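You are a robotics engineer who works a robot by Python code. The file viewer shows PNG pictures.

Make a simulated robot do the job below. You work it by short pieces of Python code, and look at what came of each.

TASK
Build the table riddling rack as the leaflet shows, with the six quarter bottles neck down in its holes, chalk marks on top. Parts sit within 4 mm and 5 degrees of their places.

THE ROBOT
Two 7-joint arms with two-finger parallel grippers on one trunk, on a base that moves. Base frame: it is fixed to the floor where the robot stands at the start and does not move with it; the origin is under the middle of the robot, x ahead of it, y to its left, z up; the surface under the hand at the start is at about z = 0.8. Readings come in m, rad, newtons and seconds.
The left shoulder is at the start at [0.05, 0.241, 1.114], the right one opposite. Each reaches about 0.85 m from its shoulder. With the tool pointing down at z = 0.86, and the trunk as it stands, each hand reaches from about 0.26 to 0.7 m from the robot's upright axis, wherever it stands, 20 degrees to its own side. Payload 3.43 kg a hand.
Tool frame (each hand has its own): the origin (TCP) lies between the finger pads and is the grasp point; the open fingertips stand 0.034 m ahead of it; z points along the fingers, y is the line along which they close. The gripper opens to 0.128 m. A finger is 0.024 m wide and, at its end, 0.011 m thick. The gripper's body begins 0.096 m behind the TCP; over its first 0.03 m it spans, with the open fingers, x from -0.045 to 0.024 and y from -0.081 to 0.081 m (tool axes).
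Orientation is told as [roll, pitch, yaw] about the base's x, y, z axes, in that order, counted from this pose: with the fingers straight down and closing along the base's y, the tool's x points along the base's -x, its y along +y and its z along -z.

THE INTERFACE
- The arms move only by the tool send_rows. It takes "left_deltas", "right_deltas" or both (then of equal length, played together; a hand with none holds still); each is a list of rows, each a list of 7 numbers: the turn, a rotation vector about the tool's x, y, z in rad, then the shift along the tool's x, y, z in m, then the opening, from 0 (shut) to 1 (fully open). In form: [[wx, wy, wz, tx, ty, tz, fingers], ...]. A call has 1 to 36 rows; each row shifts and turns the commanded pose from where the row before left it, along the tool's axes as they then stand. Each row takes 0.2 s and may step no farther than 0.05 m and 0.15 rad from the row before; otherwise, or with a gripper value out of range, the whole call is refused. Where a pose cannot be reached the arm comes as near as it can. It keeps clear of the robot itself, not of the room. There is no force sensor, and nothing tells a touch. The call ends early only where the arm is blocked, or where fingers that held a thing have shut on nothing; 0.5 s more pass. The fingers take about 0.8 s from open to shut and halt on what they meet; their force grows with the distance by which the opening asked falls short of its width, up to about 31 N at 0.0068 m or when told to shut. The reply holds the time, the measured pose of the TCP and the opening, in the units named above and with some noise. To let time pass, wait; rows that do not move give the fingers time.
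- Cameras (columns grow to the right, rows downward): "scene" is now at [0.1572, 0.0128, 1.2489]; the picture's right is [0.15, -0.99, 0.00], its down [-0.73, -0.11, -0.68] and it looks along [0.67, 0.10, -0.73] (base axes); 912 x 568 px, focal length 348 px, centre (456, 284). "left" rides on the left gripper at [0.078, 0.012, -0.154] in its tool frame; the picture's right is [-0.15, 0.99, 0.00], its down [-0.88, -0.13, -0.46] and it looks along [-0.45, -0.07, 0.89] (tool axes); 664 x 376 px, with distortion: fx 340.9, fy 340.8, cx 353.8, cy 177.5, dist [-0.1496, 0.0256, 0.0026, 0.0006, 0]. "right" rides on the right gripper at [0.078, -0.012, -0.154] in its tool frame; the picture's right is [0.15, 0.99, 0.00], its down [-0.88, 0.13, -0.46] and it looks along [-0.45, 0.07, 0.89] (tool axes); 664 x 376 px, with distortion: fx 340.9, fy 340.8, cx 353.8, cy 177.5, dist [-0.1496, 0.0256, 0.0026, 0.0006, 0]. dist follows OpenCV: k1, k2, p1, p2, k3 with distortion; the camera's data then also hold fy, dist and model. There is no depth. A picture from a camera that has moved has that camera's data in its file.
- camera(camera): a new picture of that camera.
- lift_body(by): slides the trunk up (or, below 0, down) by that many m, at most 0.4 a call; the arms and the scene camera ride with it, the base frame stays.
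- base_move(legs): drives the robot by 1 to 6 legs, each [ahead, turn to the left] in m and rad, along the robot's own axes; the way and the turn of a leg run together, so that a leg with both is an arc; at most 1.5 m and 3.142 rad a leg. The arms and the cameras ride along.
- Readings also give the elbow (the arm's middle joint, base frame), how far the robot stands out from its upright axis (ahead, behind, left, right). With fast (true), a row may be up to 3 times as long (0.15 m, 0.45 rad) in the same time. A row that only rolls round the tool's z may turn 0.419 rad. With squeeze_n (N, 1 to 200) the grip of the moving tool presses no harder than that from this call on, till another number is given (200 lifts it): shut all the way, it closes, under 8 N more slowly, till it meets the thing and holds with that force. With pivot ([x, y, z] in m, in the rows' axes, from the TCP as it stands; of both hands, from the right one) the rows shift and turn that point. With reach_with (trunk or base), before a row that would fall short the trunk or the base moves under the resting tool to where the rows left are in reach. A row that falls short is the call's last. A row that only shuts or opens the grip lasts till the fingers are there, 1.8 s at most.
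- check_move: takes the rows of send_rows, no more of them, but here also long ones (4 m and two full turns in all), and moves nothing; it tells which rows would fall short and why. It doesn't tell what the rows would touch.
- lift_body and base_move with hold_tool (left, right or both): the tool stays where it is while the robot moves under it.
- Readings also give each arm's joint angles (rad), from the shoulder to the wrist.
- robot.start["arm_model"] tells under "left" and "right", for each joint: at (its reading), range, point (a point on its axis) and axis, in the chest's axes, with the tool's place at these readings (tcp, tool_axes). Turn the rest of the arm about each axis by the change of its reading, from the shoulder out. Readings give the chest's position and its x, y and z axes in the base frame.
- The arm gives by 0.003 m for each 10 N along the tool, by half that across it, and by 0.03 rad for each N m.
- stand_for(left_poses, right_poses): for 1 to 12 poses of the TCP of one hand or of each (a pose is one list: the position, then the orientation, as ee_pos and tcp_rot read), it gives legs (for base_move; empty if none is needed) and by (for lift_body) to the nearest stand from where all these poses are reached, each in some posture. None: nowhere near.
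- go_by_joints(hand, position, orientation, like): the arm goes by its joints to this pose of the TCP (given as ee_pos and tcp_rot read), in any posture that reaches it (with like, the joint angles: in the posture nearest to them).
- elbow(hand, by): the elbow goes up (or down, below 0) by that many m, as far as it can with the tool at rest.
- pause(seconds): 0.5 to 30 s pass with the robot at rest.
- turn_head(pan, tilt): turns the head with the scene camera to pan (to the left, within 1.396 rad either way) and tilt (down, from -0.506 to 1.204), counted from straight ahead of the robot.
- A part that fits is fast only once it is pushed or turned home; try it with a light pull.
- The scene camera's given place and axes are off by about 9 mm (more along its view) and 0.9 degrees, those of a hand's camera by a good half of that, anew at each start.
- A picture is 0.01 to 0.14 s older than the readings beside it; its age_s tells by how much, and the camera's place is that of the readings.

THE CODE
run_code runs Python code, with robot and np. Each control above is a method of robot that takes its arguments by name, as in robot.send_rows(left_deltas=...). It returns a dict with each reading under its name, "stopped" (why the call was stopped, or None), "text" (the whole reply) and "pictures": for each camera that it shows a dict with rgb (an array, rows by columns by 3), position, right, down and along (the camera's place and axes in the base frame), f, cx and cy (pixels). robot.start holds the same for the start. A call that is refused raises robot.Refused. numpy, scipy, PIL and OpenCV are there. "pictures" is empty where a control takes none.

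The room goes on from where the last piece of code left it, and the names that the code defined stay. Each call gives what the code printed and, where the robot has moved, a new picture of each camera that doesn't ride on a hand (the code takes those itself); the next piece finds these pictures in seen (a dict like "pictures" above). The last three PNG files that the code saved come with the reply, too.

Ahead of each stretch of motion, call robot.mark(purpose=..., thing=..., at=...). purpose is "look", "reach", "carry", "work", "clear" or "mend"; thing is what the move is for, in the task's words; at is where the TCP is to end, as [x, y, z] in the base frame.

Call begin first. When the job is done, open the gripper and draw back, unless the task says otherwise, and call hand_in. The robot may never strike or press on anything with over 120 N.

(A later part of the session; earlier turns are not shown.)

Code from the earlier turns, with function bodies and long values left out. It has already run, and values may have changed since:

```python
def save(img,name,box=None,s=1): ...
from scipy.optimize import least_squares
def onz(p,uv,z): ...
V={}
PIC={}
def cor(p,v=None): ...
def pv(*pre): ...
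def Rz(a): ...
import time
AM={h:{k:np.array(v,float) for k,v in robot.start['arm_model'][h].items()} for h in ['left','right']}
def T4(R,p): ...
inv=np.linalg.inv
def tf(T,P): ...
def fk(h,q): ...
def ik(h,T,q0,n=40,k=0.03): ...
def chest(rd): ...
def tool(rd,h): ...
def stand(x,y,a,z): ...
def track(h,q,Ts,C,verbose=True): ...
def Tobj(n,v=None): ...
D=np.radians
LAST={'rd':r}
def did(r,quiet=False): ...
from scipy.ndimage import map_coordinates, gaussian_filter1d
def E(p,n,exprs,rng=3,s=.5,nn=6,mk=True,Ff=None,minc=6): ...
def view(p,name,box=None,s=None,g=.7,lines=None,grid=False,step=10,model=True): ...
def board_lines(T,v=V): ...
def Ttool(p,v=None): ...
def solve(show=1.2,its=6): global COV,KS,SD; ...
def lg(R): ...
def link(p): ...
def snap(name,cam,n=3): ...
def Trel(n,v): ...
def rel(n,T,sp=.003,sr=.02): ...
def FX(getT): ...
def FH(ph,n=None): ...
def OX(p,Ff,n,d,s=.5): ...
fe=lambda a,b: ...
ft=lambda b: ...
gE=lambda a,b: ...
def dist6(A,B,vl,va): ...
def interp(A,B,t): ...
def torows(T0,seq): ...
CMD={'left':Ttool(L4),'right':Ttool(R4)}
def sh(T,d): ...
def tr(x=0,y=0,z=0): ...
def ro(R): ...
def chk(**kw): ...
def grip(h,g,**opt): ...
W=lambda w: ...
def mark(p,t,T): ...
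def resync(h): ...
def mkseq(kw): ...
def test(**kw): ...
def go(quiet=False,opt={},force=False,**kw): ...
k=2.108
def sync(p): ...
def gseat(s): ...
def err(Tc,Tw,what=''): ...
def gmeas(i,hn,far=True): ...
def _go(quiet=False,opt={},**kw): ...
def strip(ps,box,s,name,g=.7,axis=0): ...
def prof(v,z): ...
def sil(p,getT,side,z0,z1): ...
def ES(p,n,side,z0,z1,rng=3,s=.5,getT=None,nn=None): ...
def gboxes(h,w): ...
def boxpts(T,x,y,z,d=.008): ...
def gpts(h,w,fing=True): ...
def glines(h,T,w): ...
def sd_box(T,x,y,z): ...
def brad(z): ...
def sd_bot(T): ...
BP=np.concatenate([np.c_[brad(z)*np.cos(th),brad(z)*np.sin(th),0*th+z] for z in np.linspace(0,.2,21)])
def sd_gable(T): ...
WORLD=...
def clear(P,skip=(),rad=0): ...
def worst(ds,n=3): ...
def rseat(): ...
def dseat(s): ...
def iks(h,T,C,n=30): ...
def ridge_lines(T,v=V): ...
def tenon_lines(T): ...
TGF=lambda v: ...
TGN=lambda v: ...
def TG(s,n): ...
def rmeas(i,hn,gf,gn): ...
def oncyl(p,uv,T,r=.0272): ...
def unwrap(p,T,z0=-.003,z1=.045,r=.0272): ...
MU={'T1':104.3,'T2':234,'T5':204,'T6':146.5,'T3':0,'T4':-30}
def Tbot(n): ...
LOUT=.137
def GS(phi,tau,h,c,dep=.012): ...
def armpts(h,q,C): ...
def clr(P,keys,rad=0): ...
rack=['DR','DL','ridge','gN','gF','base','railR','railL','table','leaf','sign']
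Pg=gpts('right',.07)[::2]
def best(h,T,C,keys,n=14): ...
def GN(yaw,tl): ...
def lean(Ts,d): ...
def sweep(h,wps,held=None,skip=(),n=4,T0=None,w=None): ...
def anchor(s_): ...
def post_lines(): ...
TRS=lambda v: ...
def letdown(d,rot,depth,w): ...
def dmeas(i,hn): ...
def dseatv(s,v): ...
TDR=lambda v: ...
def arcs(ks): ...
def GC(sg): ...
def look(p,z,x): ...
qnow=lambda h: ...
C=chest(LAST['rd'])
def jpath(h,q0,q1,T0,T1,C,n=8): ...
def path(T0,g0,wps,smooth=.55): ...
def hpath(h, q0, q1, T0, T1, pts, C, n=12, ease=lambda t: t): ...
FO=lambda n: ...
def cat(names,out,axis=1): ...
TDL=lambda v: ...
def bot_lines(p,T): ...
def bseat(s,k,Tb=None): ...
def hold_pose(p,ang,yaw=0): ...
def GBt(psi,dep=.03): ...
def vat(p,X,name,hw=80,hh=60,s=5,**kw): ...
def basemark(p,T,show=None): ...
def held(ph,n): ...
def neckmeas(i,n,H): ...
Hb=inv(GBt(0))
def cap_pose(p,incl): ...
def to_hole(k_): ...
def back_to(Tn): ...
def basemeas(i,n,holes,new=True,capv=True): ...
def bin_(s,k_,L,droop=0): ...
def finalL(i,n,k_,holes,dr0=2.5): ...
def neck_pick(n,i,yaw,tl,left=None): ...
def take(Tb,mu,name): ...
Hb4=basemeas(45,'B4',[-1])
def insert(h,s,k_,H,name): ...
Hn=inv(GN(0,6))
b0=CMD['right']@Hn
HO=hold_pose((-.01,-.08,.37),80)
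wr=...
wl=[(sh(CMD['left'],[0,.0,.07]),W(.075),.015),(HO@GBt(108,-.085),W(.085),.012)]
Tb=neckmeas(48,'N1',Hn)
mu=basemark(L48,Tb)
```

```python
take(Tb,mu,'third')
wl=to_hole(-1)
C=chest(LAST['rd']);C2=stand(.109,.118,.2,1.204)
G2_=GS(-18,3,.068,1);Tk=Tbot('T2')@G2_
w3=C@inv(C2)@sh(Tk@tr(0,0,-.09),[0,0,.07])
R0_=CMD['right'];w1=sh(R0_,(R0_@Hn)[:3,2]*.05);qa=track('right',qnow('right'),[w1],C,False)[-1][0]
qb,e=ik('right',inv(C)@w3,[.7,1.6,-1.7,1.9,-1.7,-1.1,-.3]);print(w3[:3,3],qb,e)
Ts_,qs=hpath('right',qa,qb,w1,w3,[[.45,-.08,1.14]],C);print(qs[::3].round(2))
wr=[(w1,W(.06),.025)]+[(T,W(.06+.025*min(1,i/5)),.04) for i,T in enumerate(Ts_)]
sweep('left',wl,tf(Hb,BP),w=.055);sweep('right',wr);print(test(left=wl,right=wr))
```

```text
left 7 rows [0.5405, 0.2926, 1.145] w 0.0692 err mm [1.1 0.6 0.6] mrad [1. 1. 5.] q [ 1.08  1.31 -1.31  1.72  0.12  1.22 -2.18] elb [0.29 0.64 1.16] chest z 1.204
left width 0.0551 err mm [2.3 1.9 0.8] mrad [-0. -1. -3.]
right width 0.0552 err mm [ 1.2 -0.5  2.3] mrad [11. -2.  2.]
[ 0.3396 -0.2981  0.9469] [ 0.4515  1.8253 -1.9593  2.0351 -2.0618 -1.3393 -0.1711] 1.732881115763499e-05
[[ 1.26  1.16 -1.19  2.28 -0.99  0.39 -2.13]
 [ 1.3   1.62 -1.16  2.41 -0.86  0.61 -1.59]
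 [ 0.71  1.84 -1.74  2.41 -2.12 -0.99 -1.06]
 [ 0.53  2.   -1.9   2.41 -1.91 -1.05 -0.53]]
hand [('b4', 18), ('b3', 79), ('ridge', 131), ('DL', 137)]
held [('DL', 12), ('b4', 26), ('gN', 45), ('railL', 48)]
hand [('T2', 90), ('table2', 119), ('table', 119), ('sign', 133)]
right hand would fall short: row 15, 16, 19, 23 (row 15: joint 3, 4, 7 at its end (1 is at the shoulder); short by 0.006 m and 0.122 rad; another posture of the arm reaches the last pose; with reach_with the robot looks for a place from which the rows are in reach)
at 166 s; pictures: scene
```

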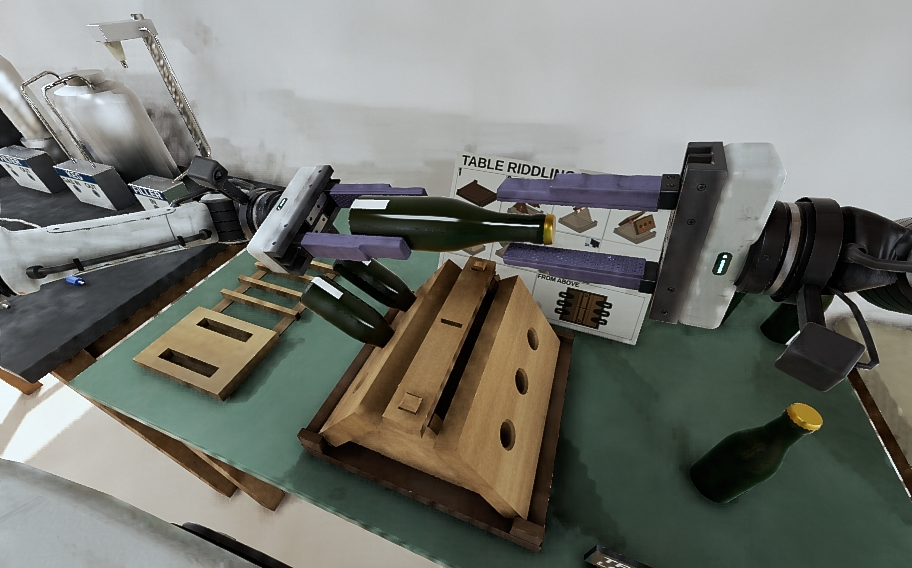

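```python
def spheres(h,H=None,w=.08):
    P=[(0,y,-.115,.032) for y in (-.06,-.02,.02,.06)]+[(0,s*(w/2+.007),z,.016) for s in (1,-1) for z in (.025,0,-.03,-.06)]+[(-.035,0,-.135,.026),(.085,0,-.167,.028),(0,0,-.17,.04),(0,0,-.236,.05)]
    P=np.array(P)
    if H is not None: P=np.r_[P,np.c_[tf(H,[(0,0,z) for z in (.015,.05,.085,.12,.155,.19)]),[.032,.029,.029,.024,.017,.017]]]
    return P[:,:3],P[:,3]
def plan(h,q0,q1,T0,T1,C,H=None,skip=(),cl=.04,n=14,wl=6.):
    P,rad=spheres(h,H);lo,hi=AM[h]['range'].T;t=np.linspace(0,1,n+1)[:,None];fs=[f for k_,f in WORLD.items() if k_ not in skip]
    F0=C@fk(h,q0)[0];F1=C@fk(h,q1)[0];Dl=[interp(inv(F0)@T0,inv(F1)@T1,x) for x in t[:,0]]
    def tr_(x):
        Q=q0+(q1-q0)*t+4*t*(1-t)*x[:7]+10*t*(1-t)*(1-2*t)*x[7:];K=[fk(h,q) for q in Q];return Q,[C@k_[0]@d for k_,d in zip(K,Dl)],K
    def dist(Ts,K):
        X=np.concatenate([np.r_[tf(T,P),tf(C,[k_[1][4],(k_[1][4]+k_[1][5])/2])] for T,k_ in zip(Ts,K)]);rr=np.tile(np.r_[rad,.07,.055],len(Ts))
        return np.array([(f(X)-rr).reshape(len(Ts),-1).min(1) for f in fs])
    d0=dist(*tr_(np.zeros(14))[1:]);need=np.minimum(cl,np.minimum(d0[:,:1]+.15*t.T,d0[:,-1:]+.15*(1-t.T)))
    def res(x):
        Q,Ts,K=tr_(x);p=np.array([T[:3,3] for T in Ts])
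        return np.r_[np.diff(Q,axis=0).ravel(),wl*np.diff(p,axis=0).ravel(),60*np.maximum(0,need-dist(Ts,K)).ravel(),5*np.maximum(0,.2-np.minimum(Q-lo,hi-Q)).ravel()]
    o=least_squares(res,np.zeros(14),max_nfev=25,diff_step=None,ftol=1e-3);Q,Ts,K=tr_(o.x);Ts[-1]=T1
    p=np.array([T[:3,3] for T in Ts]);print('plan len',np.linalg.norm(np.diff(p,axis=0),axis=1).sum().round(3),'direct',np.linalg.norm(p[-1]-p[0]).round(3),'cost',round(o.cost,2),'mid',p[[3,7,11]].round(2).tolist())
    return Ts[1:],Q
t=time.time();Ts_,qs=plan('right',qa,qb,w1,w3,C);print(qs[::3].round(2),time.time()-t)
wr=[(w1,W(.06),.025)]+[(T,W(.06+.025*min(1,i/5)),.04) for i,T in enumerate(Ts_)]
sweep('right',wr);print(test(left=wl,right=wr))
```

```text
plan len 0.546 direct 0.488 cost 0.85 mid [[0.56, 0.01, 1.12], [0.53, -0.12, 1.08], [0.43, -0.22, 1.03]]
[[ 1.3   0.96 -1.17  2.1  -0.9   0.54 -2.3 ]
 [ 1.13  1.23 -1.31  2.26 -1.21  0.07 -1.85]
 [ 0.96  1.46 -1.49  2.32 -1.54 -0.48 -1.35]
 [ 0.77  1.63 -1.69  2.29 -1.83 -0.98 -0.85]
 [ 0.58  1.76 -1.87  2.17 -2.02 -1.29 -0.41]] 0.34516024589538574
hand [('T2', 39), ('table', 118), ('table2', 119), ('sign', 124)]
every row is in reach
at 166 s; pictures: scene
```

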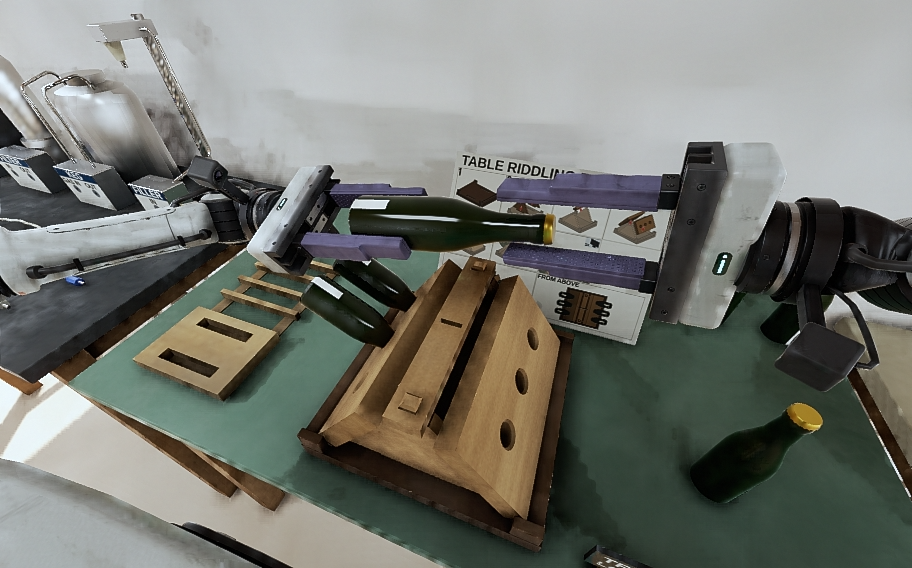

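```python
Ts_,qs=plan('right',qa,qb,w1,w3,C,cl=.06)
wr=[(w1,W(.06),.025)]+[(T,W(.06+.025*min(1,i/5)),.04) for i,T in enumerate(Ts_)];sweep('right',wr)
mark('carry','third bottle to the near left hole',bseat(1,-1)@inv(Hb))
go(left=wl,right=wr)
snap('L49','left');snap('S49','scene')
E(L49,'DLs',["circ(-dt,-ds,dz,dr,.3,1.5)","circ(-dt,-ds,dz,dr,1.6,2.8)","[(-dt,-.13,dh),(-dt,0,dh)]","[(-dt,-dl,.05),(-dt,-dl,.14)]"],3,.6,nn=3,Ff=FX(TDL))
Hb1=basemeas(49,'B1',[]);sync(L49)
err(CMD['left']@Hb1@tr(0,0,.2),bseat(1,-1)@tr(0,0,LOUT),'cap vs hole')
view(L49,'a.png',(230,0,520,270),s=3)
```

```text
plan len 0.538 direct 0.488 cost 0.89 mid [[0.56, 0.01, 1.14], [0.53, -0.09, 1.09], [0.43, -0.19, 1.03]]
hand [('T2', 56), ('table', 118), ('table2', 119), ('sign', 121)]
left 21 rows [0.4864, 0.4888, 1.0178] w 0.055 err mm [-0.3  0.5  0.6] mrad [-5.  2.  6.] q [ 1.1   1.62 -1.29  1.56 -0.58  1.52 -1.77] elb [0.2  0.67 1.21] chest z 1.2036
right 21 rows [0.3402, -0.2947, 0.9428] w 0.0833 err mm [ 0.6  3.4 -4.1] mrad [ 8. -5. -1.] q [-1.02  0.26  0.78  2.03 -0.67  0.98 -1.81] elb [-0.11 -0.2   1.04] chest z 1.2036
rms 0.349 its 3
rms 0.349 its 1
B1_0=-0.0002(0.8)  B1_1=0.0000(0.3)  B1_2=0.0000(0.9)  B1_3=-0.0011(3.0)  B1_4=-0.0029(4.1)  B1_5=0.0000(0.1)
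mark by radius [358.9 359.  358.8 359.  359.  359.1 359.5] width [27. 28. 28. 27. 27.]
cap vs hole off mm [  0.5   0.5 -12.9] mrad [  0.5   3.1 -20.5]
a.png box (230, 0, 520, 270) scale 3
at 171 s; pictures: scene, a.png
```

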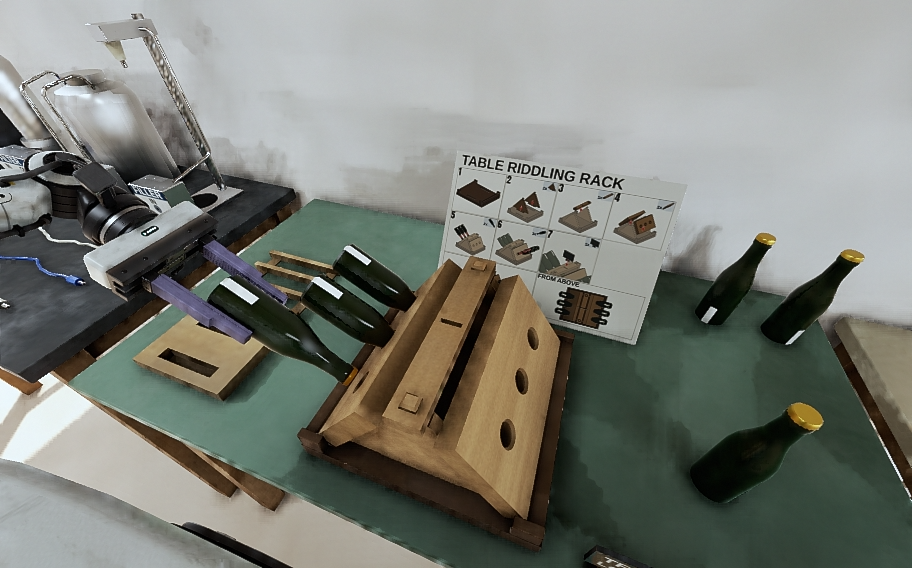

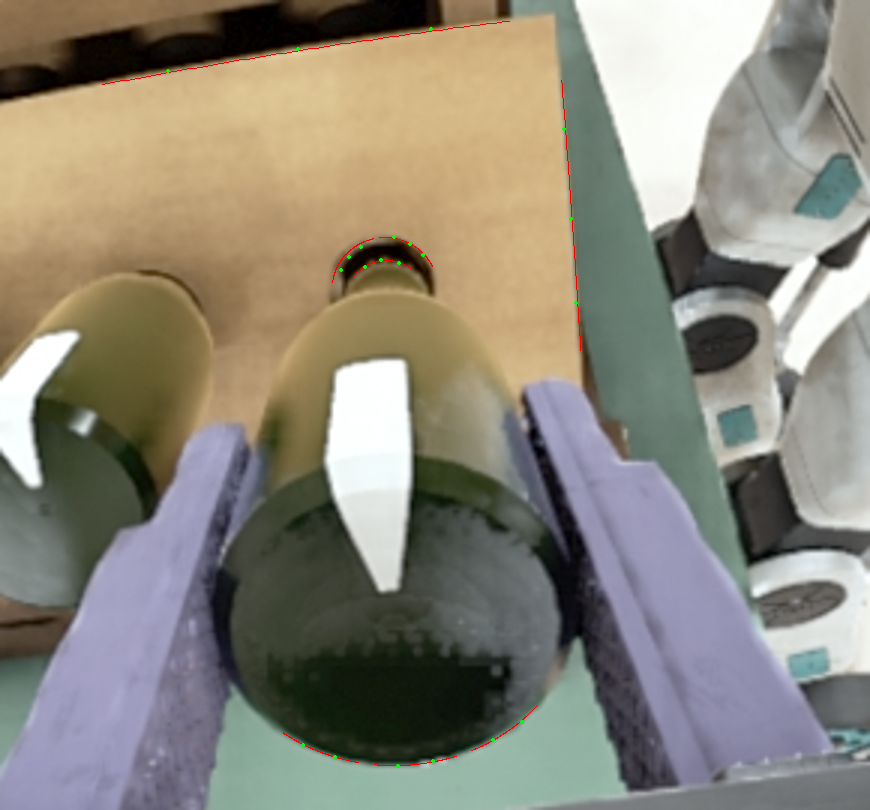

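```python
insert('left',1,-1,Hb1,'third')
mark('clear','third bottle',sh(CMD['left']@tr(0,0,-.09),[0,0,.05]))
grip('left',W(.064))
snap('L50','left');snap('S50','scene');E(L50,'DLs',["[(-dt,-dl,.07),(-dt,-dl,.14)]"],3,.6,nn=3,Ff=FX(TDL));finalL(50,'Z1',-1,[]);WORLD['b1']=sd_bot(bin_(1,-1,.137,2.5))
go(left=[(CMD['left']@tr(0,0,-.08),W(.064),.02),(sh(CMD['left']@tr(0,0,-.095),[0,0,.04]),W(.075),.025)])
snap('L51','left');snap('S51','scene');snap('R51','right')
save(np.concatenate([L51['rgb'],R51['rgb']],1),'a.png')
```

```text
left 13 rows [0.482, 0.429, 0.971] w 0.055 err mm [-0.1  2.2  1.3] mrad [-1. -0.  5.] q [ 1.01  1.58 -1.35  1.7  -0.55  1.29 -1.82] elb [0.22 0.66 1.2 ] chest z 1.2037
seated at [ 0.  -0.3 -0. ] [ 0.3  0.1 -0.1]
left width 0.0638 err mm [-0.2 -0.6 -0.1] mrad [-2. -0.  5.]
rms 0.349 its 3
rms 0.349 its 2
mark by radius [0.6 0.4 0.4 0.2 0.3 0.4 0.7] width [28. 28. 28. 28. 26.]
FINAL Z1 neck mm [ 0.1 -0.2 -0.4] deg (side, droop, roll) [0.1 2.6 0.3]
left 8 rows [0.4871, 0.5068, 1.0604] w 0.0748 err mm [-0.7 -0.1 -0.1] mrad [-1. -2. -2.] q [ 1.11  1.62 -1.19  1.48 -0.55  1.65 -1.74] elb [0.2  0.67 1.21] chest z 1.2036
at 176 s; pictures: scene, a.png
```

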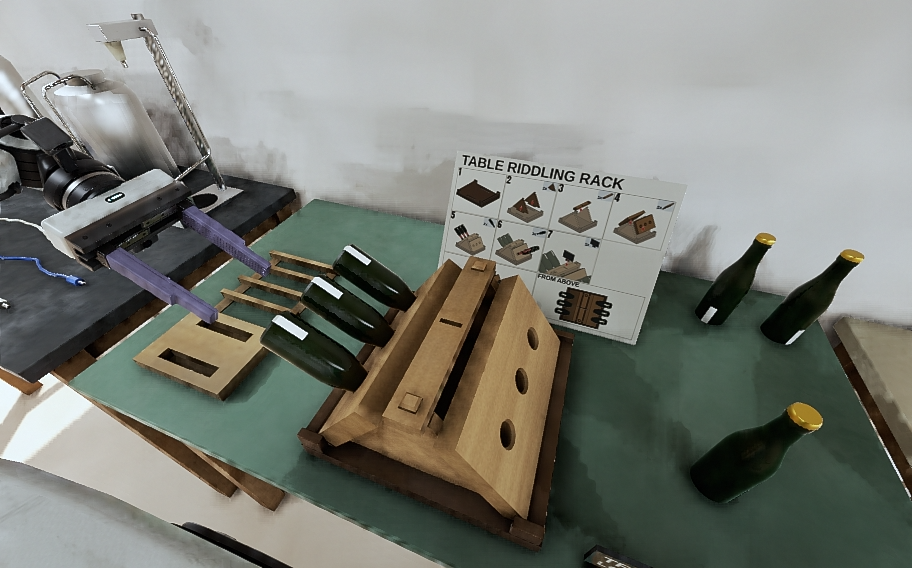

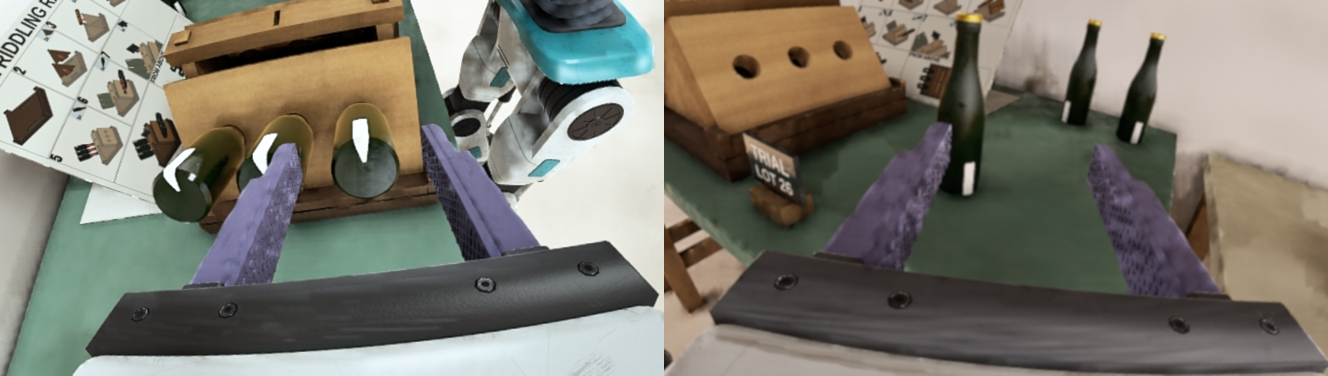

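```python
Cn=stand(.106,.1156,-.07,0)
for z in (.75,.8,.85,.9):
    print(z,[tf(inv(Cn),onz(cor(p),uv,z))[:2].round(3).tolist() for p,uv in [(L15,(300/k,320/k)),(L15,(425/k,600/k)),(L15,(255/k,262/k)),(L51,(522,5)),(L51,(537,48)),(L51,(560,75))]])
print('edge',[tf(inv(Cn),onz(cor(p),uv,V['zt']))[:2].round(3) for p,uv in [(L15,(537/k,5/k)),(L15,(625/k,400/k)),(L51,(430,10)),(L51,(484,240))]])
print('thigh',[tf(inv(Cn),onz(cor(p),uv,z))[:2].round(3).tolist() for z in (.6,.7,.75) for p,uv in [(L15,(513/k,190/k)),(L51,(512,160))]])
view(L51,'a.png',(400,0,664,260),s=3,grid=True,step=20)
```

```text
0.75 [[0.008, 0.099], [0.006, -0.146], [-0.008, 0.142], [-0.038, -0.158], [-0.01, -0.008], [-0.022, 0.073]]
0.8 [[0.046, 0.114], [0.045, -0.101], [0.033, 0.152], [0.003, -0.087], [0.028, 0.048], [0.017, 0.12]]
0.85 [[0.085, 0.129], [0.084, -0.055], [0.073, 0.162], [0.044, -0.015], [0.066, 0.103], [0.056, 0.167]]
0.9 [[0.124, 0.144], [0.123, -0.01], [0.114, 0.172], [0.084, 0.057], [0.104, 0.159], [0.095, 0.214]]
edge [array([0.227, 0.246]), array([0.224, 0.038]), array([ 0.19 , -0.103]), array([0.227, 0.377])]
thigh [[0.12, 0.13], [0.065, 0.153], [0.156, 0.146], [0.11, 0.211], [0.174, 0.154], [0.133, 0.24]]
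a.png box (400, 0, 664, 260) scale 3
at 176 s; pictures: a.png
```

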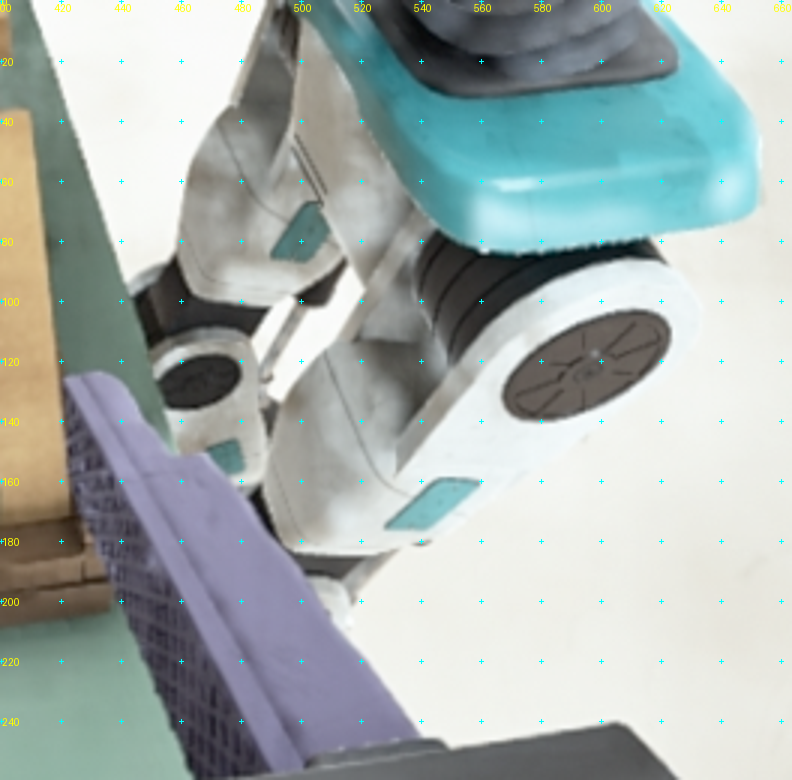

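```python
mark('reach','fourth bottle',Tk)
did(robot.base_move(legs=[[0,.27]]),True)
did(robot.turn_head(pan=-.38,tilt=.85))
snap('R52','right');snap('S52','scene');snap('L52','left');C=chest(LAST['rd'])
def scene_anchor(s_,holes=(1,0,-1)):
    E(s_,'B',["[(-bl,-bw,0),(-bl,bw,0)]","[(bpo,-bpY,bph),(bpo,-bpy,bph)]"],3,.6);E(s_,'DRs',arcs(holes),2.5,.5,nn=3,Ff=FX(TDR))
scene_anchor(S52)
for p in (R51,R52): E(p,'DRs',arcs([1,0,-1]),2.5,.7,nn=3,Ff=FX(TDR))
for n in ('T2','T5','T6'):
    for sd in (1,-1): ES(S52,n,sd,.01,.18,3,1);ES(R52,n,sd,.01,.18,3,1.2)
solve(3);sync(R52);sync(L52)
def sidemark(p,T):
    r_=unwrap(p,T).astype(float);m=r_[24:76].min(2).mean(0);i=gaussian_filter1d(m,8,mode='wrap').argmax();g=np.roll(m,180-i)[150:211];lo=np.median(np.r_[g[:6],g[-6:]])
    w=np.clip((g-lo)/(g.max()-lo)*2.5-.75,0,1);return round(float(i+(w*np.arange(-30,31)).sum()/w.sum()),1),round(float(w.sum()),1)
for n in ('T2','T5','T6'): print(n,V[n+'_x'],V[n+'_y'],[sidemark(p,Tobj(n)) for p in (R51,R52,S52)])
view(R52,'a.png')
```

```text
left [0.3709, 0.5932, 1.0605] [-0.037, 1.007, 1.729] 0.0748 [1.108, 1.625, -1.189, 1.48, -0.543, 1.644, -1.733] elb [0.0537, 0.6697, 1.2091]
right [0.4424, -0.221, 0.944] [-0.128, 1.525, -2.647] 0.0833 [-1.016, 0.258, 0.785, 2.03, -0.67, 0.976, -1.813] elb [-0.0151, -0.2465, 1.0351]
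t 179.1 robot [0.1124, 0.1199, 0.197] chest [0.1103, 0.1189, 1.2036]
rms 0.364 its 6
T2 0.5238983840511384 -0.16286067900297524 [(235.8, 29.0), (236.7, 28.4), (208.6, 21.7)]
T5 0.8585737216535928 -0.35447308926503807 [(202.6, 30.3), (204.9, 30.3), (210.2, 38.6)]
T6 0.8743756983452443 -0.23713966090451966 [(139.5, 32.7), (143.3, 30.4), (145.8, 26.9)]
a.png box (0, 0, 664, 376) scale 2.108
at 179 s; pictures: scene, a.png
```

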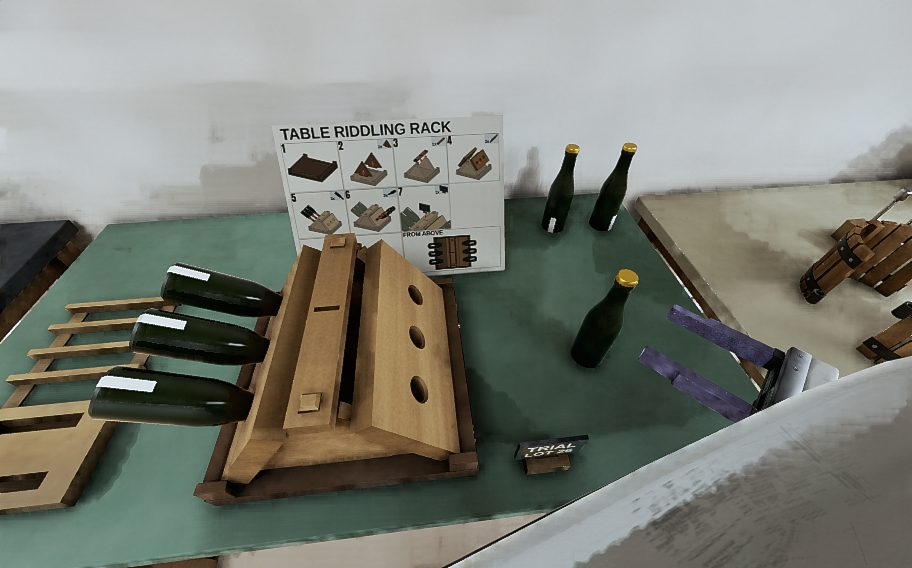

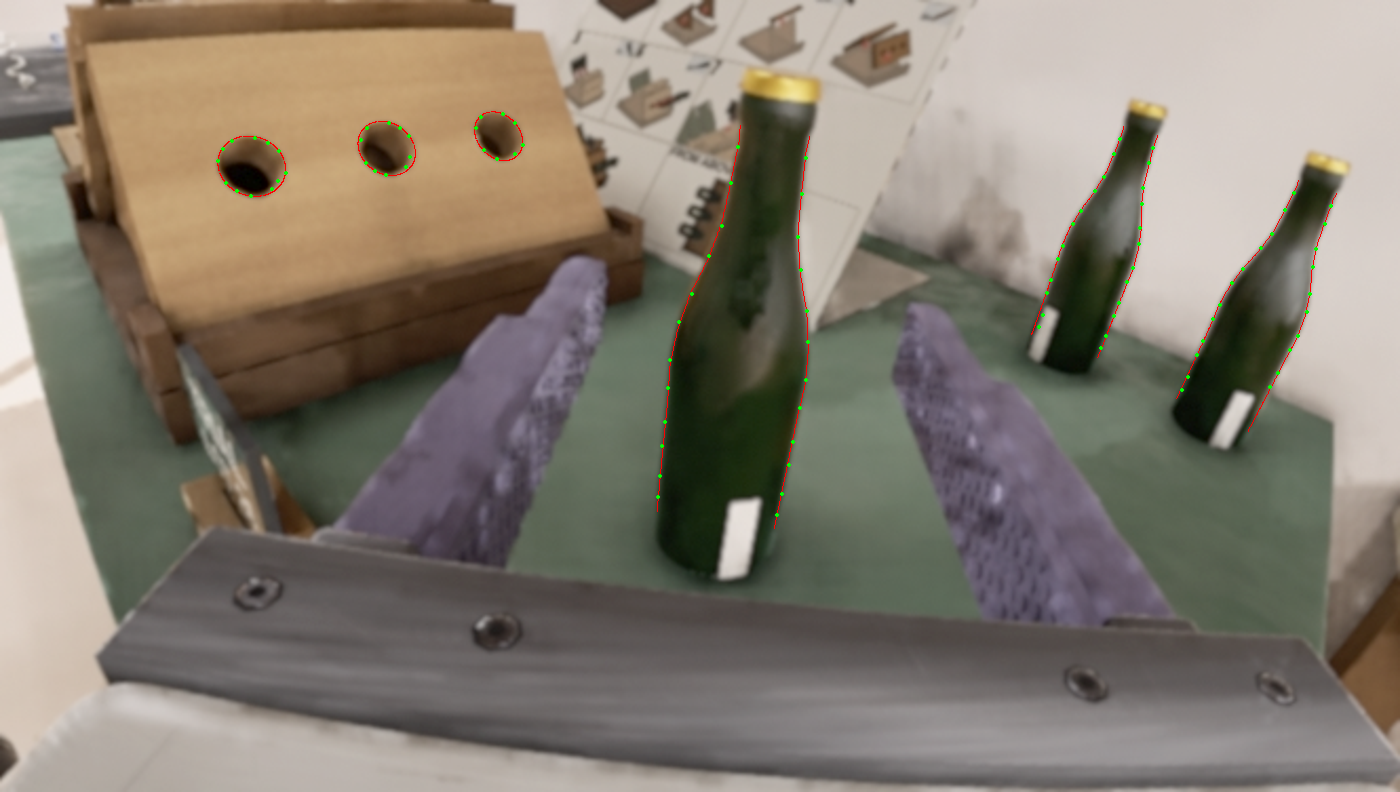

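```python
MU['T2']=236.5;G2_=GS(-15,3,.068,1);Tk=Tbot('T2')@G2_;Hs=inv(G2_)
def at(T,p): T=T.copy();T[:3,3]=p;return T
def side_path(Tk,G,k_,pts):
    pre=bin_(-1,k_,.212)@G;pre2=sh(bin_(-1,k_,.222)@G,[0,0,.018]);up=sh(Tk,[0,0,.03])
    return [(up,0,.015)]+[(at(interp(Tk,pre,f),p),0,.035) for f,p in pts]+[(pre2,0,.03),(pre,0,.015)]
wa=[(sh(Tk@tr(0,0,-.05),[0,0,.012]),W(.083),.03),(Tk,W(.072),.018)]
wb=side_path(Tk,G2_,1,[(.12,[.52,-.17,.95]),(.6,[.57,-.11,1.01])])
del WORLD['T2']
chk(right=wa+wb+[(bin_(-1,1,.135,2.3)@G2_,0,0)])
o=track('right',qnow('right'),[w[0] for w in wa+wb]+[bin_(-1,1,.135,2.3)@G2_],C)
sweep('right',wb,tf(Hs,BP),T0=Tk,w=.055,skip=('table','table2'))
print(test(right=wa+wb+[(bin_(-1,1,.135,2.3)@G2_,0,.03)]))
```

```text
CHECK every row is in reach
[ 0.478 -0.204  0.887] q [-0.8   0.33  0.66  1.82 -0.79  1.06 -1.84] err 0.0 0.0 marg 0.35 0 elbow [ 0.03 -0.26  0.99]
[ 0.515 -0.171  0.872] q [-0.68  0.32  0.56  1.81 -0.89  0.97 -1.8 ] err 0.0 0.0 marg 0.47 0 elbow [ 0.06 -0.25  0.97]
[ 0.515 -0.171  0.902] q [-0.72  0.33  0.6   1.91 -0.9   0.94 -1.72] err 0.0 0.0 marg 0.43 0 elbow [ 0.05 -0.25  0.98]
[ 0.52 -0.17  0.95] q [-0.88  0.53  0.72  2.17 -1.14  0.77 -1.38] err 0.0 0.0 marg 0.27 0 elbow [ 0.05 -0.31  1.03]
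[ 0.57 -0.11  1.01] q [-0.57  1.81  0.58  2.38 -1.84  1.17 -0.04] err 0.0001 0.0 marg 0.13 3 elbow [ 0.32 -0.39  1.26]
[ 0.607 -0.001  1.03 ] q [-1.15  2.57  1.18  1.92 -1.62  1.8  -0.16] err 0.0551 0.0551 marg 0.0 0 elbow [ 0.48 -0.21  1.31]
[0.607 0.007 1.006] q [-1.15  2.57  1.13  1.94 -1.63  1.73 -0.14] err 0.0654 0.0654 marg 0.0 0 elbow [ 0.48 -0.21  1.31]
[0.612 0.068 0.96 ] q [-1.15  2.57  1.07  1.97 -1.64  1.51 -0.09] err 0.1113 0.1113 marg 0.0 0 elbow [ 0.48 -0.21  1.3 ]
hand [('ridge', 72), ('DR', 74), ('gF', 82), ('sign', 88)]
held [('DR', 11), ('gF', 43), ('railR', 49), ('base', 78)]
every row is in reach
at 179 s; pictures: scene
```

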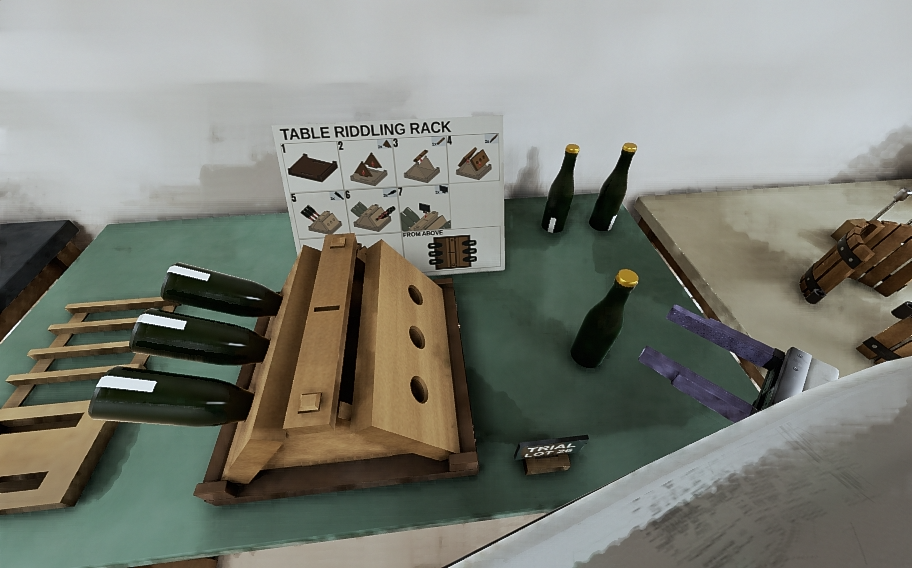

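```python
mark('reach','fourth bottle, by its body',Tk)
go(right=wa);grip('right',0);snap('R53','right');snap('S53','scene')
def side_plan(Tk,G,k_,lift=.04,qg=[1.9,.1,-2.2,1.5,-1.5,1.7,-.1],cl=.05):
    pre=bin_(-1,k_,.212)@G;pre2=sh(bin_(-1,k_,.225)@G,[0,0,.012]);up=sh(Tk,[0,0,lift])
    qa=track('right',qnow('right'),[up],C,False)[-1][0];qb,e=ik('right',inv(C)@pre2,qg)
    Ts_,qs=plan('right',qa,qb,up,pre2,C,inv(G),cl=cl);print(qs[::2].round(2))
    return [(up,0,.015)]+[(T,0,.035) for T in Ts_]+[(pre,0,.015)]
wb=side_plan(Tk,G2_,1)
o=track('right',qnow('right'),[w[0] for w in wb[::2]]+[bin_(-1,1,.135,2.3)@G2_],C)
sweep('right',wb,tf(Hs,BP),w=.055,skip=('table','table2'));print(test(right=wb+[(bin_(-1,1,.135,2.3)@G2_,0,.03)]))
view(R53,'a.png',(180,0,560,320),s=2,lines=bot_lines(R53,Ttool(R53)@Hs))
```

```text
right 7 rows [0.516, -0.1701, 0.8713] w 0.072 err mm [ 1.1  0.7 -0.8] mrad [ 2. -1. -1.] q [-0.7   0.36  0.52  1.8  -0.84  0.93 -1.85] elb [ 0.06 -0.26  0.98] chest z 1.206
right width 0.0539 err mm [ 1.   0.6 -0.9] mrad [ 2. -0. -3.]
plan len 1.018 direct 0.222 cost 9.67 mid [[0.46, -0.05, 1.02], [0.31, 0.07, 1.15], [0.25, 0.09, 1.02]]
[[-0.76  0.37  0.6   1.94 -0.86  0.9  -1.72]
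 [-0.59  0.62  0.28  1.79 -0.45  1.3  -2.25]
 [-0.27  0.77 -0.08  1.87 -0.27  1.44 -1.99]
 [ 0.16  0.83 -0.46  2.07 -0.29  1.41 -1.27]
 [ 0.65  0.81 -0.87  2.27 -0.46  1.33 -0.4 ]
 [ 1.16  0.71 -1.3   2.35 -0.74  1.28  0.29]
 [ 1.64  0.53 -1.73  2.2  -1.09  1.38  0.49]
 [ 2.05  0.28 -2.16  1.71 -1.46  1.74 -0.13]]
[ 0.515 -0.171  0.912] q [-0.76  0.37  0.6   1.94 -0.86  0.9  -1.72] err 0.0 0.0 marg 0.4 0 elbow [ 0.05 -0.26  0.98]
[ 0.472 -0.082  0.974] q [-0.47  0.35  0.46  1.79 -0.72  1.47 -2.  ] err 0.0 0.0 marg 0.54 5 elbow [ 0.12 -0.24  0.94]
[ 0.433 -0.013  1.065] q [-0.26  0.46  0.15  1.87 -0.52  1.56 -1.7 ] err 0.0 0.0 marg 0.44 5 elbow [ 0.18 -0.26  0.93]
[0.358 0.052 1.135] q [ 0.07  0.68 -0.3   2.07 -0.4   1.47 -1.11] err 0.0 0.0 marg 0.44 3 elbow [ 0.28 -0.29  0.96]
[0.26  0.088 1.143] q [ 0.56  0.76 -0.77  2.27 -0.51  1.37 -0.32] err 0.0 0.0 marg 0.25 3 elbow [ 0.38 -0.28  1.01]
[0.219 0.095 1.074] q [ 1.01  0.67 -1.15  2.35 -0.81  1.37  0.38] err 0.0 0.0 marg 0.17 3 elbow [ 0.46 -0.24  1.08]
[0.326 0.083 0.972] q [ 1.37  0.53 -1.46  2.2  -1.21  1.6   0.58] err 0.0 0.0 marg 0.31 3 elbow [ 0.5  -0.19  1.15]
[ 0.607 -0.004  1.026] q [ 1.93  0.34 -2.02  1.71 -1.57  1.86 -0.13] err 0.0001 0.0 marg 0.14 5 elbow [ 0.5  -0.14  1.3 ]
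[0.612 0.068 0.96 ] q [ 1.8   0.11 -2.07  1.48 -1.57  1.75 -0.08] err 0.0 0.0 marg 0.26 5 elbow [ 0.51 -0.06  1.26]
hand [('sign', 53), ('DR', 57), ('railR', 57), ('ridge', 72)]
held [('DR', -16), ('gN', -8), ('ridge', 37), ('gF', 43)]
right hand would fall short: row 12, 13, 14, 15, 16, 17, 18, 19 (row 12: the arm would meet the robot's body; short by 0.028 m and 0.244 rad; another posture of the arm reaches the last pose; with reach_with the robot looks for a place from which the rows are in reach)
a.png box (180, 0, 560, 320) scale 2
at 182 s; pictures: scene, a.png
```

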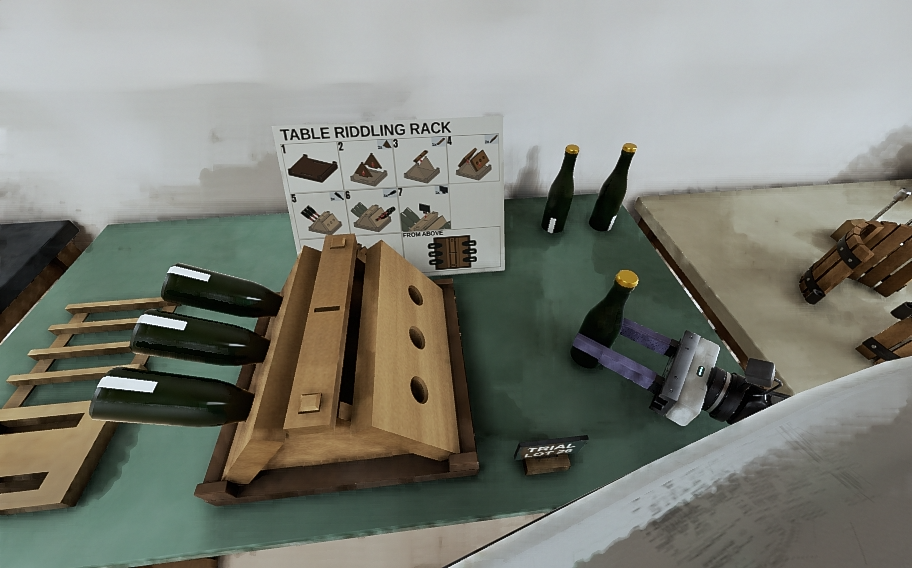

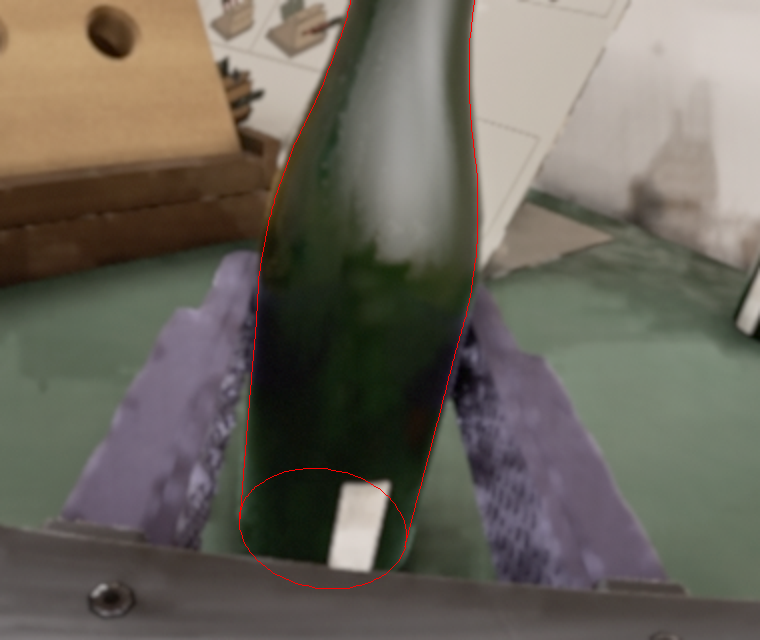

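```python
for pts in [[(.1,[.56,-.17,.94]),(.55,[.64,-.12,1.0])],[(.1,[.59,-.15,.94]),(.5,[.66,-.10,1.0])],[(.15,[.60,-.13,.96]),(.55,[.64,-.07,1.03])]]:
    wb=side_path(Tk,G2_,1,pts);print(pts)
    o=track('right',qnow('right'),[w[0] for w in wb]+[bin_(-1,1,.135,2.3)@G2_],C)
    sweep('right',wb,tf(Hs,BP),w=.055,skip=('table','table2'));print(test(right=wb+[(bin_(-1,1,.135,2.3)@G2_,0,.03)]))
```

```text
[(0.1, [0.56, -0.17, 0.94]), (0.55, [0.64, -0.12, 1.0])]
[ 0.515 -0.171  0.902] q [-0.75  0.37  0.57  1.91 -0.85  0.9  -1.76] err 0.0 0.0 marg 0.4 0 elbow [ 0.05 -0.26  0.98]
[ 0.56 -0.17  0.94] q [-0.78  0.65  0.6   2.05 -1.06  0.69 -1.43] err 0.0 0.0 marg 0.37 0 elbow [ 0.09 -0.33  1.02]
[ 0.64 -0.12  1.  ] q [-0.67  1.87  0.56  2.14 -1.79  0.92 -0.16] err 0.0001 0.0 marg 0.37 3 elbow [ 0.34 -0.38  1.27]
[ 0.607 -0.001  1.03 ] q [-1.15  2.57  1.18  1.92 -1.62  1.8  -0.16] err 0.0551 0.0551 marg 0.0 0 elbow [ 0.48 -0.21  1.31]
[0.607 0.007 1.006] q [-1.15  2.57  1.13  1.94 -1.63  1.73 -0.14] err 0.0654 0.0654 marg 0.0 0 elbow [ 0.48 -0.21  1.31]
[0.612 0.068 0.96 ] q [-1.15  2.57  1.07  1.97 -1.64  1.51 -0.09] err 0.1113 0.1113 marg 0.0 0 elbow [ 0.48 -0.21  1.3 ]
hand [('ridge', 72), ('DR', 74), ('gF', 82), ('sign', 88)]
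held [('DR', 11), ('gF', 43), ('railR', 49), ('base', 78)]
every row is in reach
[(0.1, [0.59, -0.15, 0.94]), (0.5, [0.66, -0.1, 1.0])]
[ 0.515 -0.171  0.902] q [-0.75  0.37  0.57  1.91 -0.85  0.9  -1.76] err 0.0 0.0 marg 0.4 0 elbow [ 0.05 -0.26  0.98]
[ 0.59 -0.15  0.94] q [-0.68  0.73  0.49  2.03 -1.13  0.6  -1.35] err 0.0 0.0 marg 0.47 0 elbow [ 0.12 -0.34  1.02]
[ 0.66 -0.1   1.  ] q [-0.66  1.95  0.48  2.09 -1.77  0.73 -0.09] err 0.0001 0.0 marg 0.42 3 elbow [ 0.35 -0.37  1.29]
[ 0.607 -0.001  1.03 ] q [-1.15  2.57  1.18  1.92 -1.62  1.8  -0.16] err 0.0551 0.0551 marg 0.0 0 elbow [ 0.48 -0.21  1.31]
[0.607 0.007 1.006] q [-1.15  2.57  1.13  1.94 -1.63  1.73 -0.14] err 0.0654 0.0654 marg 0.0 0 elbow [ 0.48 -0.21  1.31]
[0.612 0.068 0.96 ] q [-1.15  2.57  1.07  1.97 -1.64  1.51 -0.09] err 0.1113 0.1113 marg 0.0 0 elbow [ 0.48 -0.21  1.3 ]
hand [('ridge', 72), ('DR', 74), ('gF', 82), ('sign', 88)]
held [('DR', 11), ('gF', 43), ('railR', 49), ('base', 78)]
every row is in reach
[(0.15, [0.6, -0.13, 0.96]), (0.55, [0.64, -0.07, 1.03])]
[ 0.515 -0.171  0.902] q [-0.75  0.37  0.57  1.91 -0.85  0.9  -1.76] err 0.0 0.0 marg 0.4 0 elbow [ 0.05 -0.26  0.98]
[ 0.6  -0.13  0.96] q [-0.76  0.96  0.48  2.13 -1.3   0.42 -1.06] err 0.0 0.0 marg 0.38 3 elbow [ 0.15 -0.38  1.07]
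[ 0.64 -0.07  1.03] q [-0.65  2.08  0.59  2.15 -1.71  0.89 -0.  ] err 0.0001 0.0 marg 0.36 3 elbow [ 0.37 -0.35  1.32]
[ 0.607 -0.001  1.03 ] q [-1.15  2.57  1.18  1.92 -1.62  1.8  -0.16] err 0.0551 0.0551 marg 0.0 0 elbow [ 0.48 -0.21  1.31]
[0.607 0.007 1.006] q [-1.15  2.57  1.13  1.94 -1.63  1.73 -0.14] err 0.0654 0.0654 marg 0.0 0 elbow [ 0.48 -0.21  1.31]
[0.612 0.068 0.96 ] q [-1.15  2.57  1.07  1.97 -1.64  1.51 -0.09] err 0.1113 0.1113 marg 0.0 0 elbow [ 0.48 -0.21  1.3 ]
hand [('ridge', 72), ('DR', 74), ('gF', 82), ('sign', 85)]
held [('DR', 11), ('gF', 43), ('railR', 49), ('base', 78)]
every row is in reach
at 182 s; pictures: scene
```

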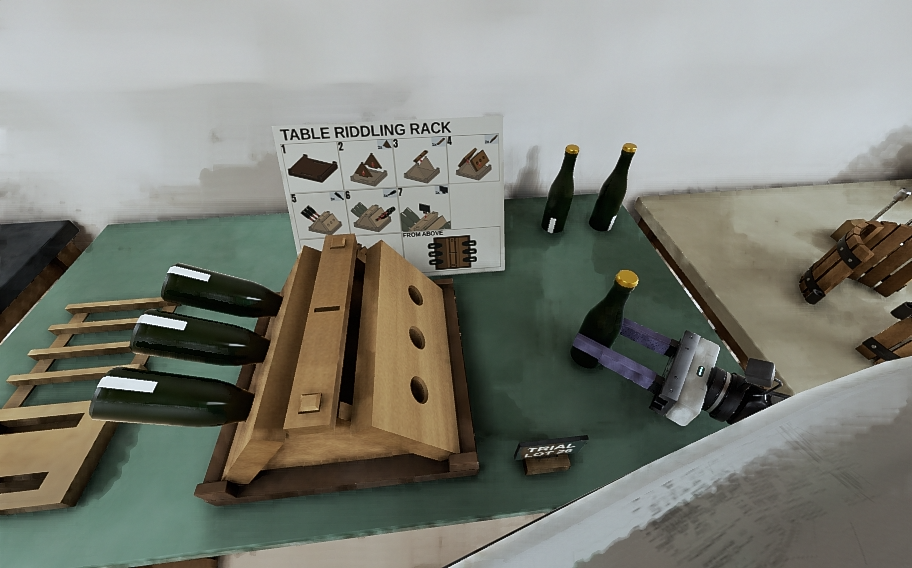

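```python
wb=side_path(Tk,G2_,1,[(.1,[.56,-.17,.95]),(.55,[.63,-.12,1.02])])
mark('carry','fourth bottle to the far right hole',bin_(-1,1,.137)@G2_)
go(right=wb)
snap('R54','right');snap('S54','scene')
Tb=Ttool(R54)@Hs
view(R54,'a.png',s=1.6,lines=bot_lines(R54,Tb)+board_lines(TDR(V)));vat(S54,tf(Tb,[0,0,.12]),'b.png',110,70,5,lines=bot_lines(S54,Tb)+board_lines(TDR(V))[-3:])
```

```text
right 22 rows [0.608, 0.0071, 1.0071] w 0.054 err mm [0.6 0.  0.6] mrad [ 1. -1.  0.] q [ 1.79  0.34 -1.9   1.67 -1.68  1.95 -0.11] elb [ 0.51 -0.13  1.26] chest z 1.2029
a.png box (0, 0, 664, 376) scale 1.6
b.png box (352, 196, 572, 336) scale 5
at 188 s; pictures: scene, a.png, b.png
```

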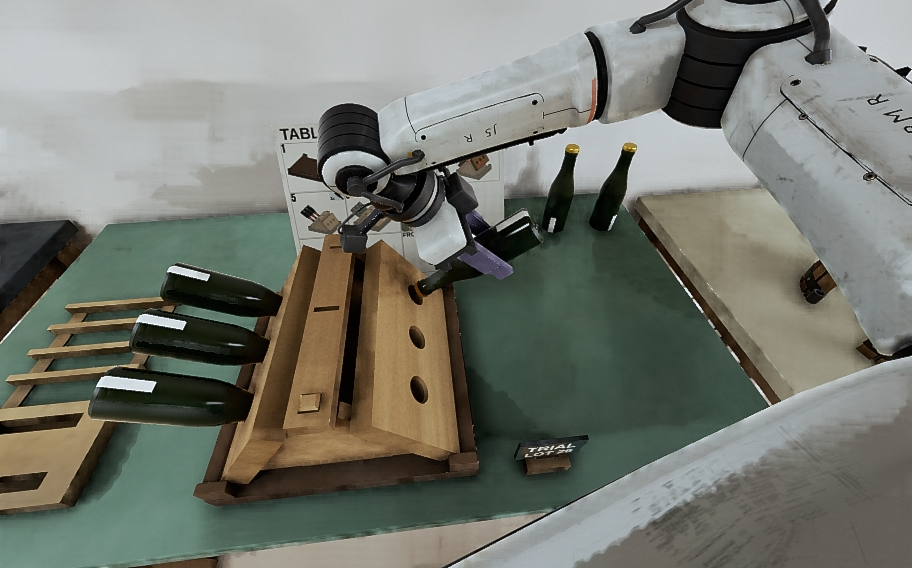

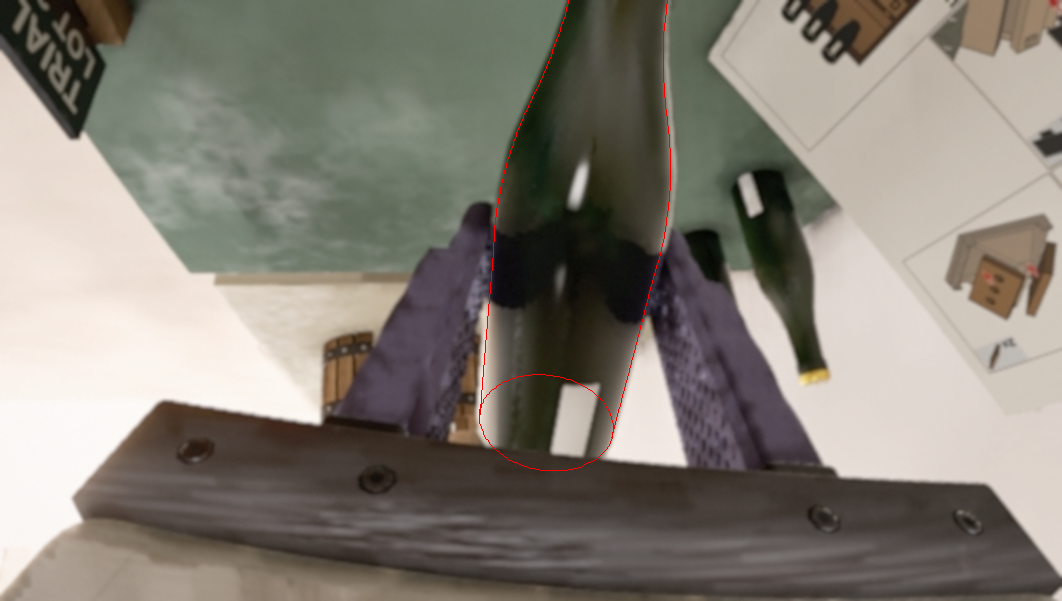

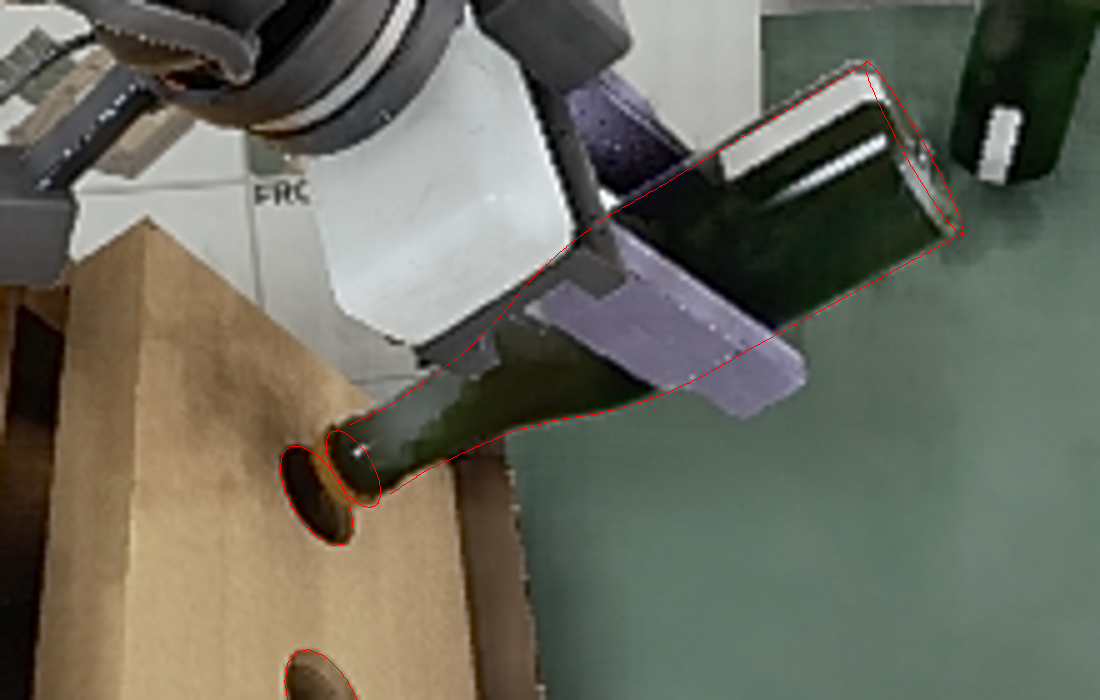

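```python
def sidemeas(i,n,G,phi,k_,holes,anch=()):
    r_,s_=PIC[f'R{i}'],PIC[f'S{i}'];A=T4(Rz(D(phi)),[0,0,.068]);rel(n,inv(G)@A,[.001,.0003,.001],[.004,.012,1e-4]);Ai=inv(A)
    g=lambda v:Ttool(r_,v)@Trel(n,v)@Ai
    for rg in (3.5,2):
        for sd in (1,-1):
            ES(r_,n,sd,.085,.145,rg,1.2,g);ES(s_,n,sd,.16,.185,rg,.6,g,nn=2);ES(s_,n,sd,.006,.045,rg,.6,g,nn=2)
            for b in anch: ES(r_,b,sd,.07,.18,rg,1.2)
        scene_anchor(s_,holes);solve(3,its=3)
    pv(n+'_');T=g(V);m=sidemark(r_,T);m2=sidemark(s_,T);print('mark',m,m2);H=Trel(n,V)@Ai@ro(Rz(D(m[0])));sync(r_)
    err(CMD['right']@H@tr(0,0,.2),bseat(-1,k_)@tr(0,0,LOUT),'cap vs hole');return H
H2=sidemeas(54,'B2',G2_,-15,1,(0,-1),['T6'])
vat(S54,tf(CMD['right']@H2,[0,0,.12]),'b.png',80,55,7)
```

```text
rms 0.369 its 3
  big R54 SB2:10.085 [419.8 135.6] [ 3.1  0.1 -0.3 -0.1]
rms 0.364 its 3
B2_0=0.0004(0.8)  B2_1=-0.0002(0.2)  B2_2=0.0010(0.7)  B2_3=0.0012(3.3)  B2_4=0.0104(7.6)  B2_5=-0.0000(0.1)
mark (277.7, 34.0) (6.1, 30.4)
cap vs hole off mm [  2.7   1.  -11.1] mrad [   -5.4    10.5 -1436.9]
b.png box (381, 211, 541, 321) scale 7
at 188 s; pictures: b.png
```

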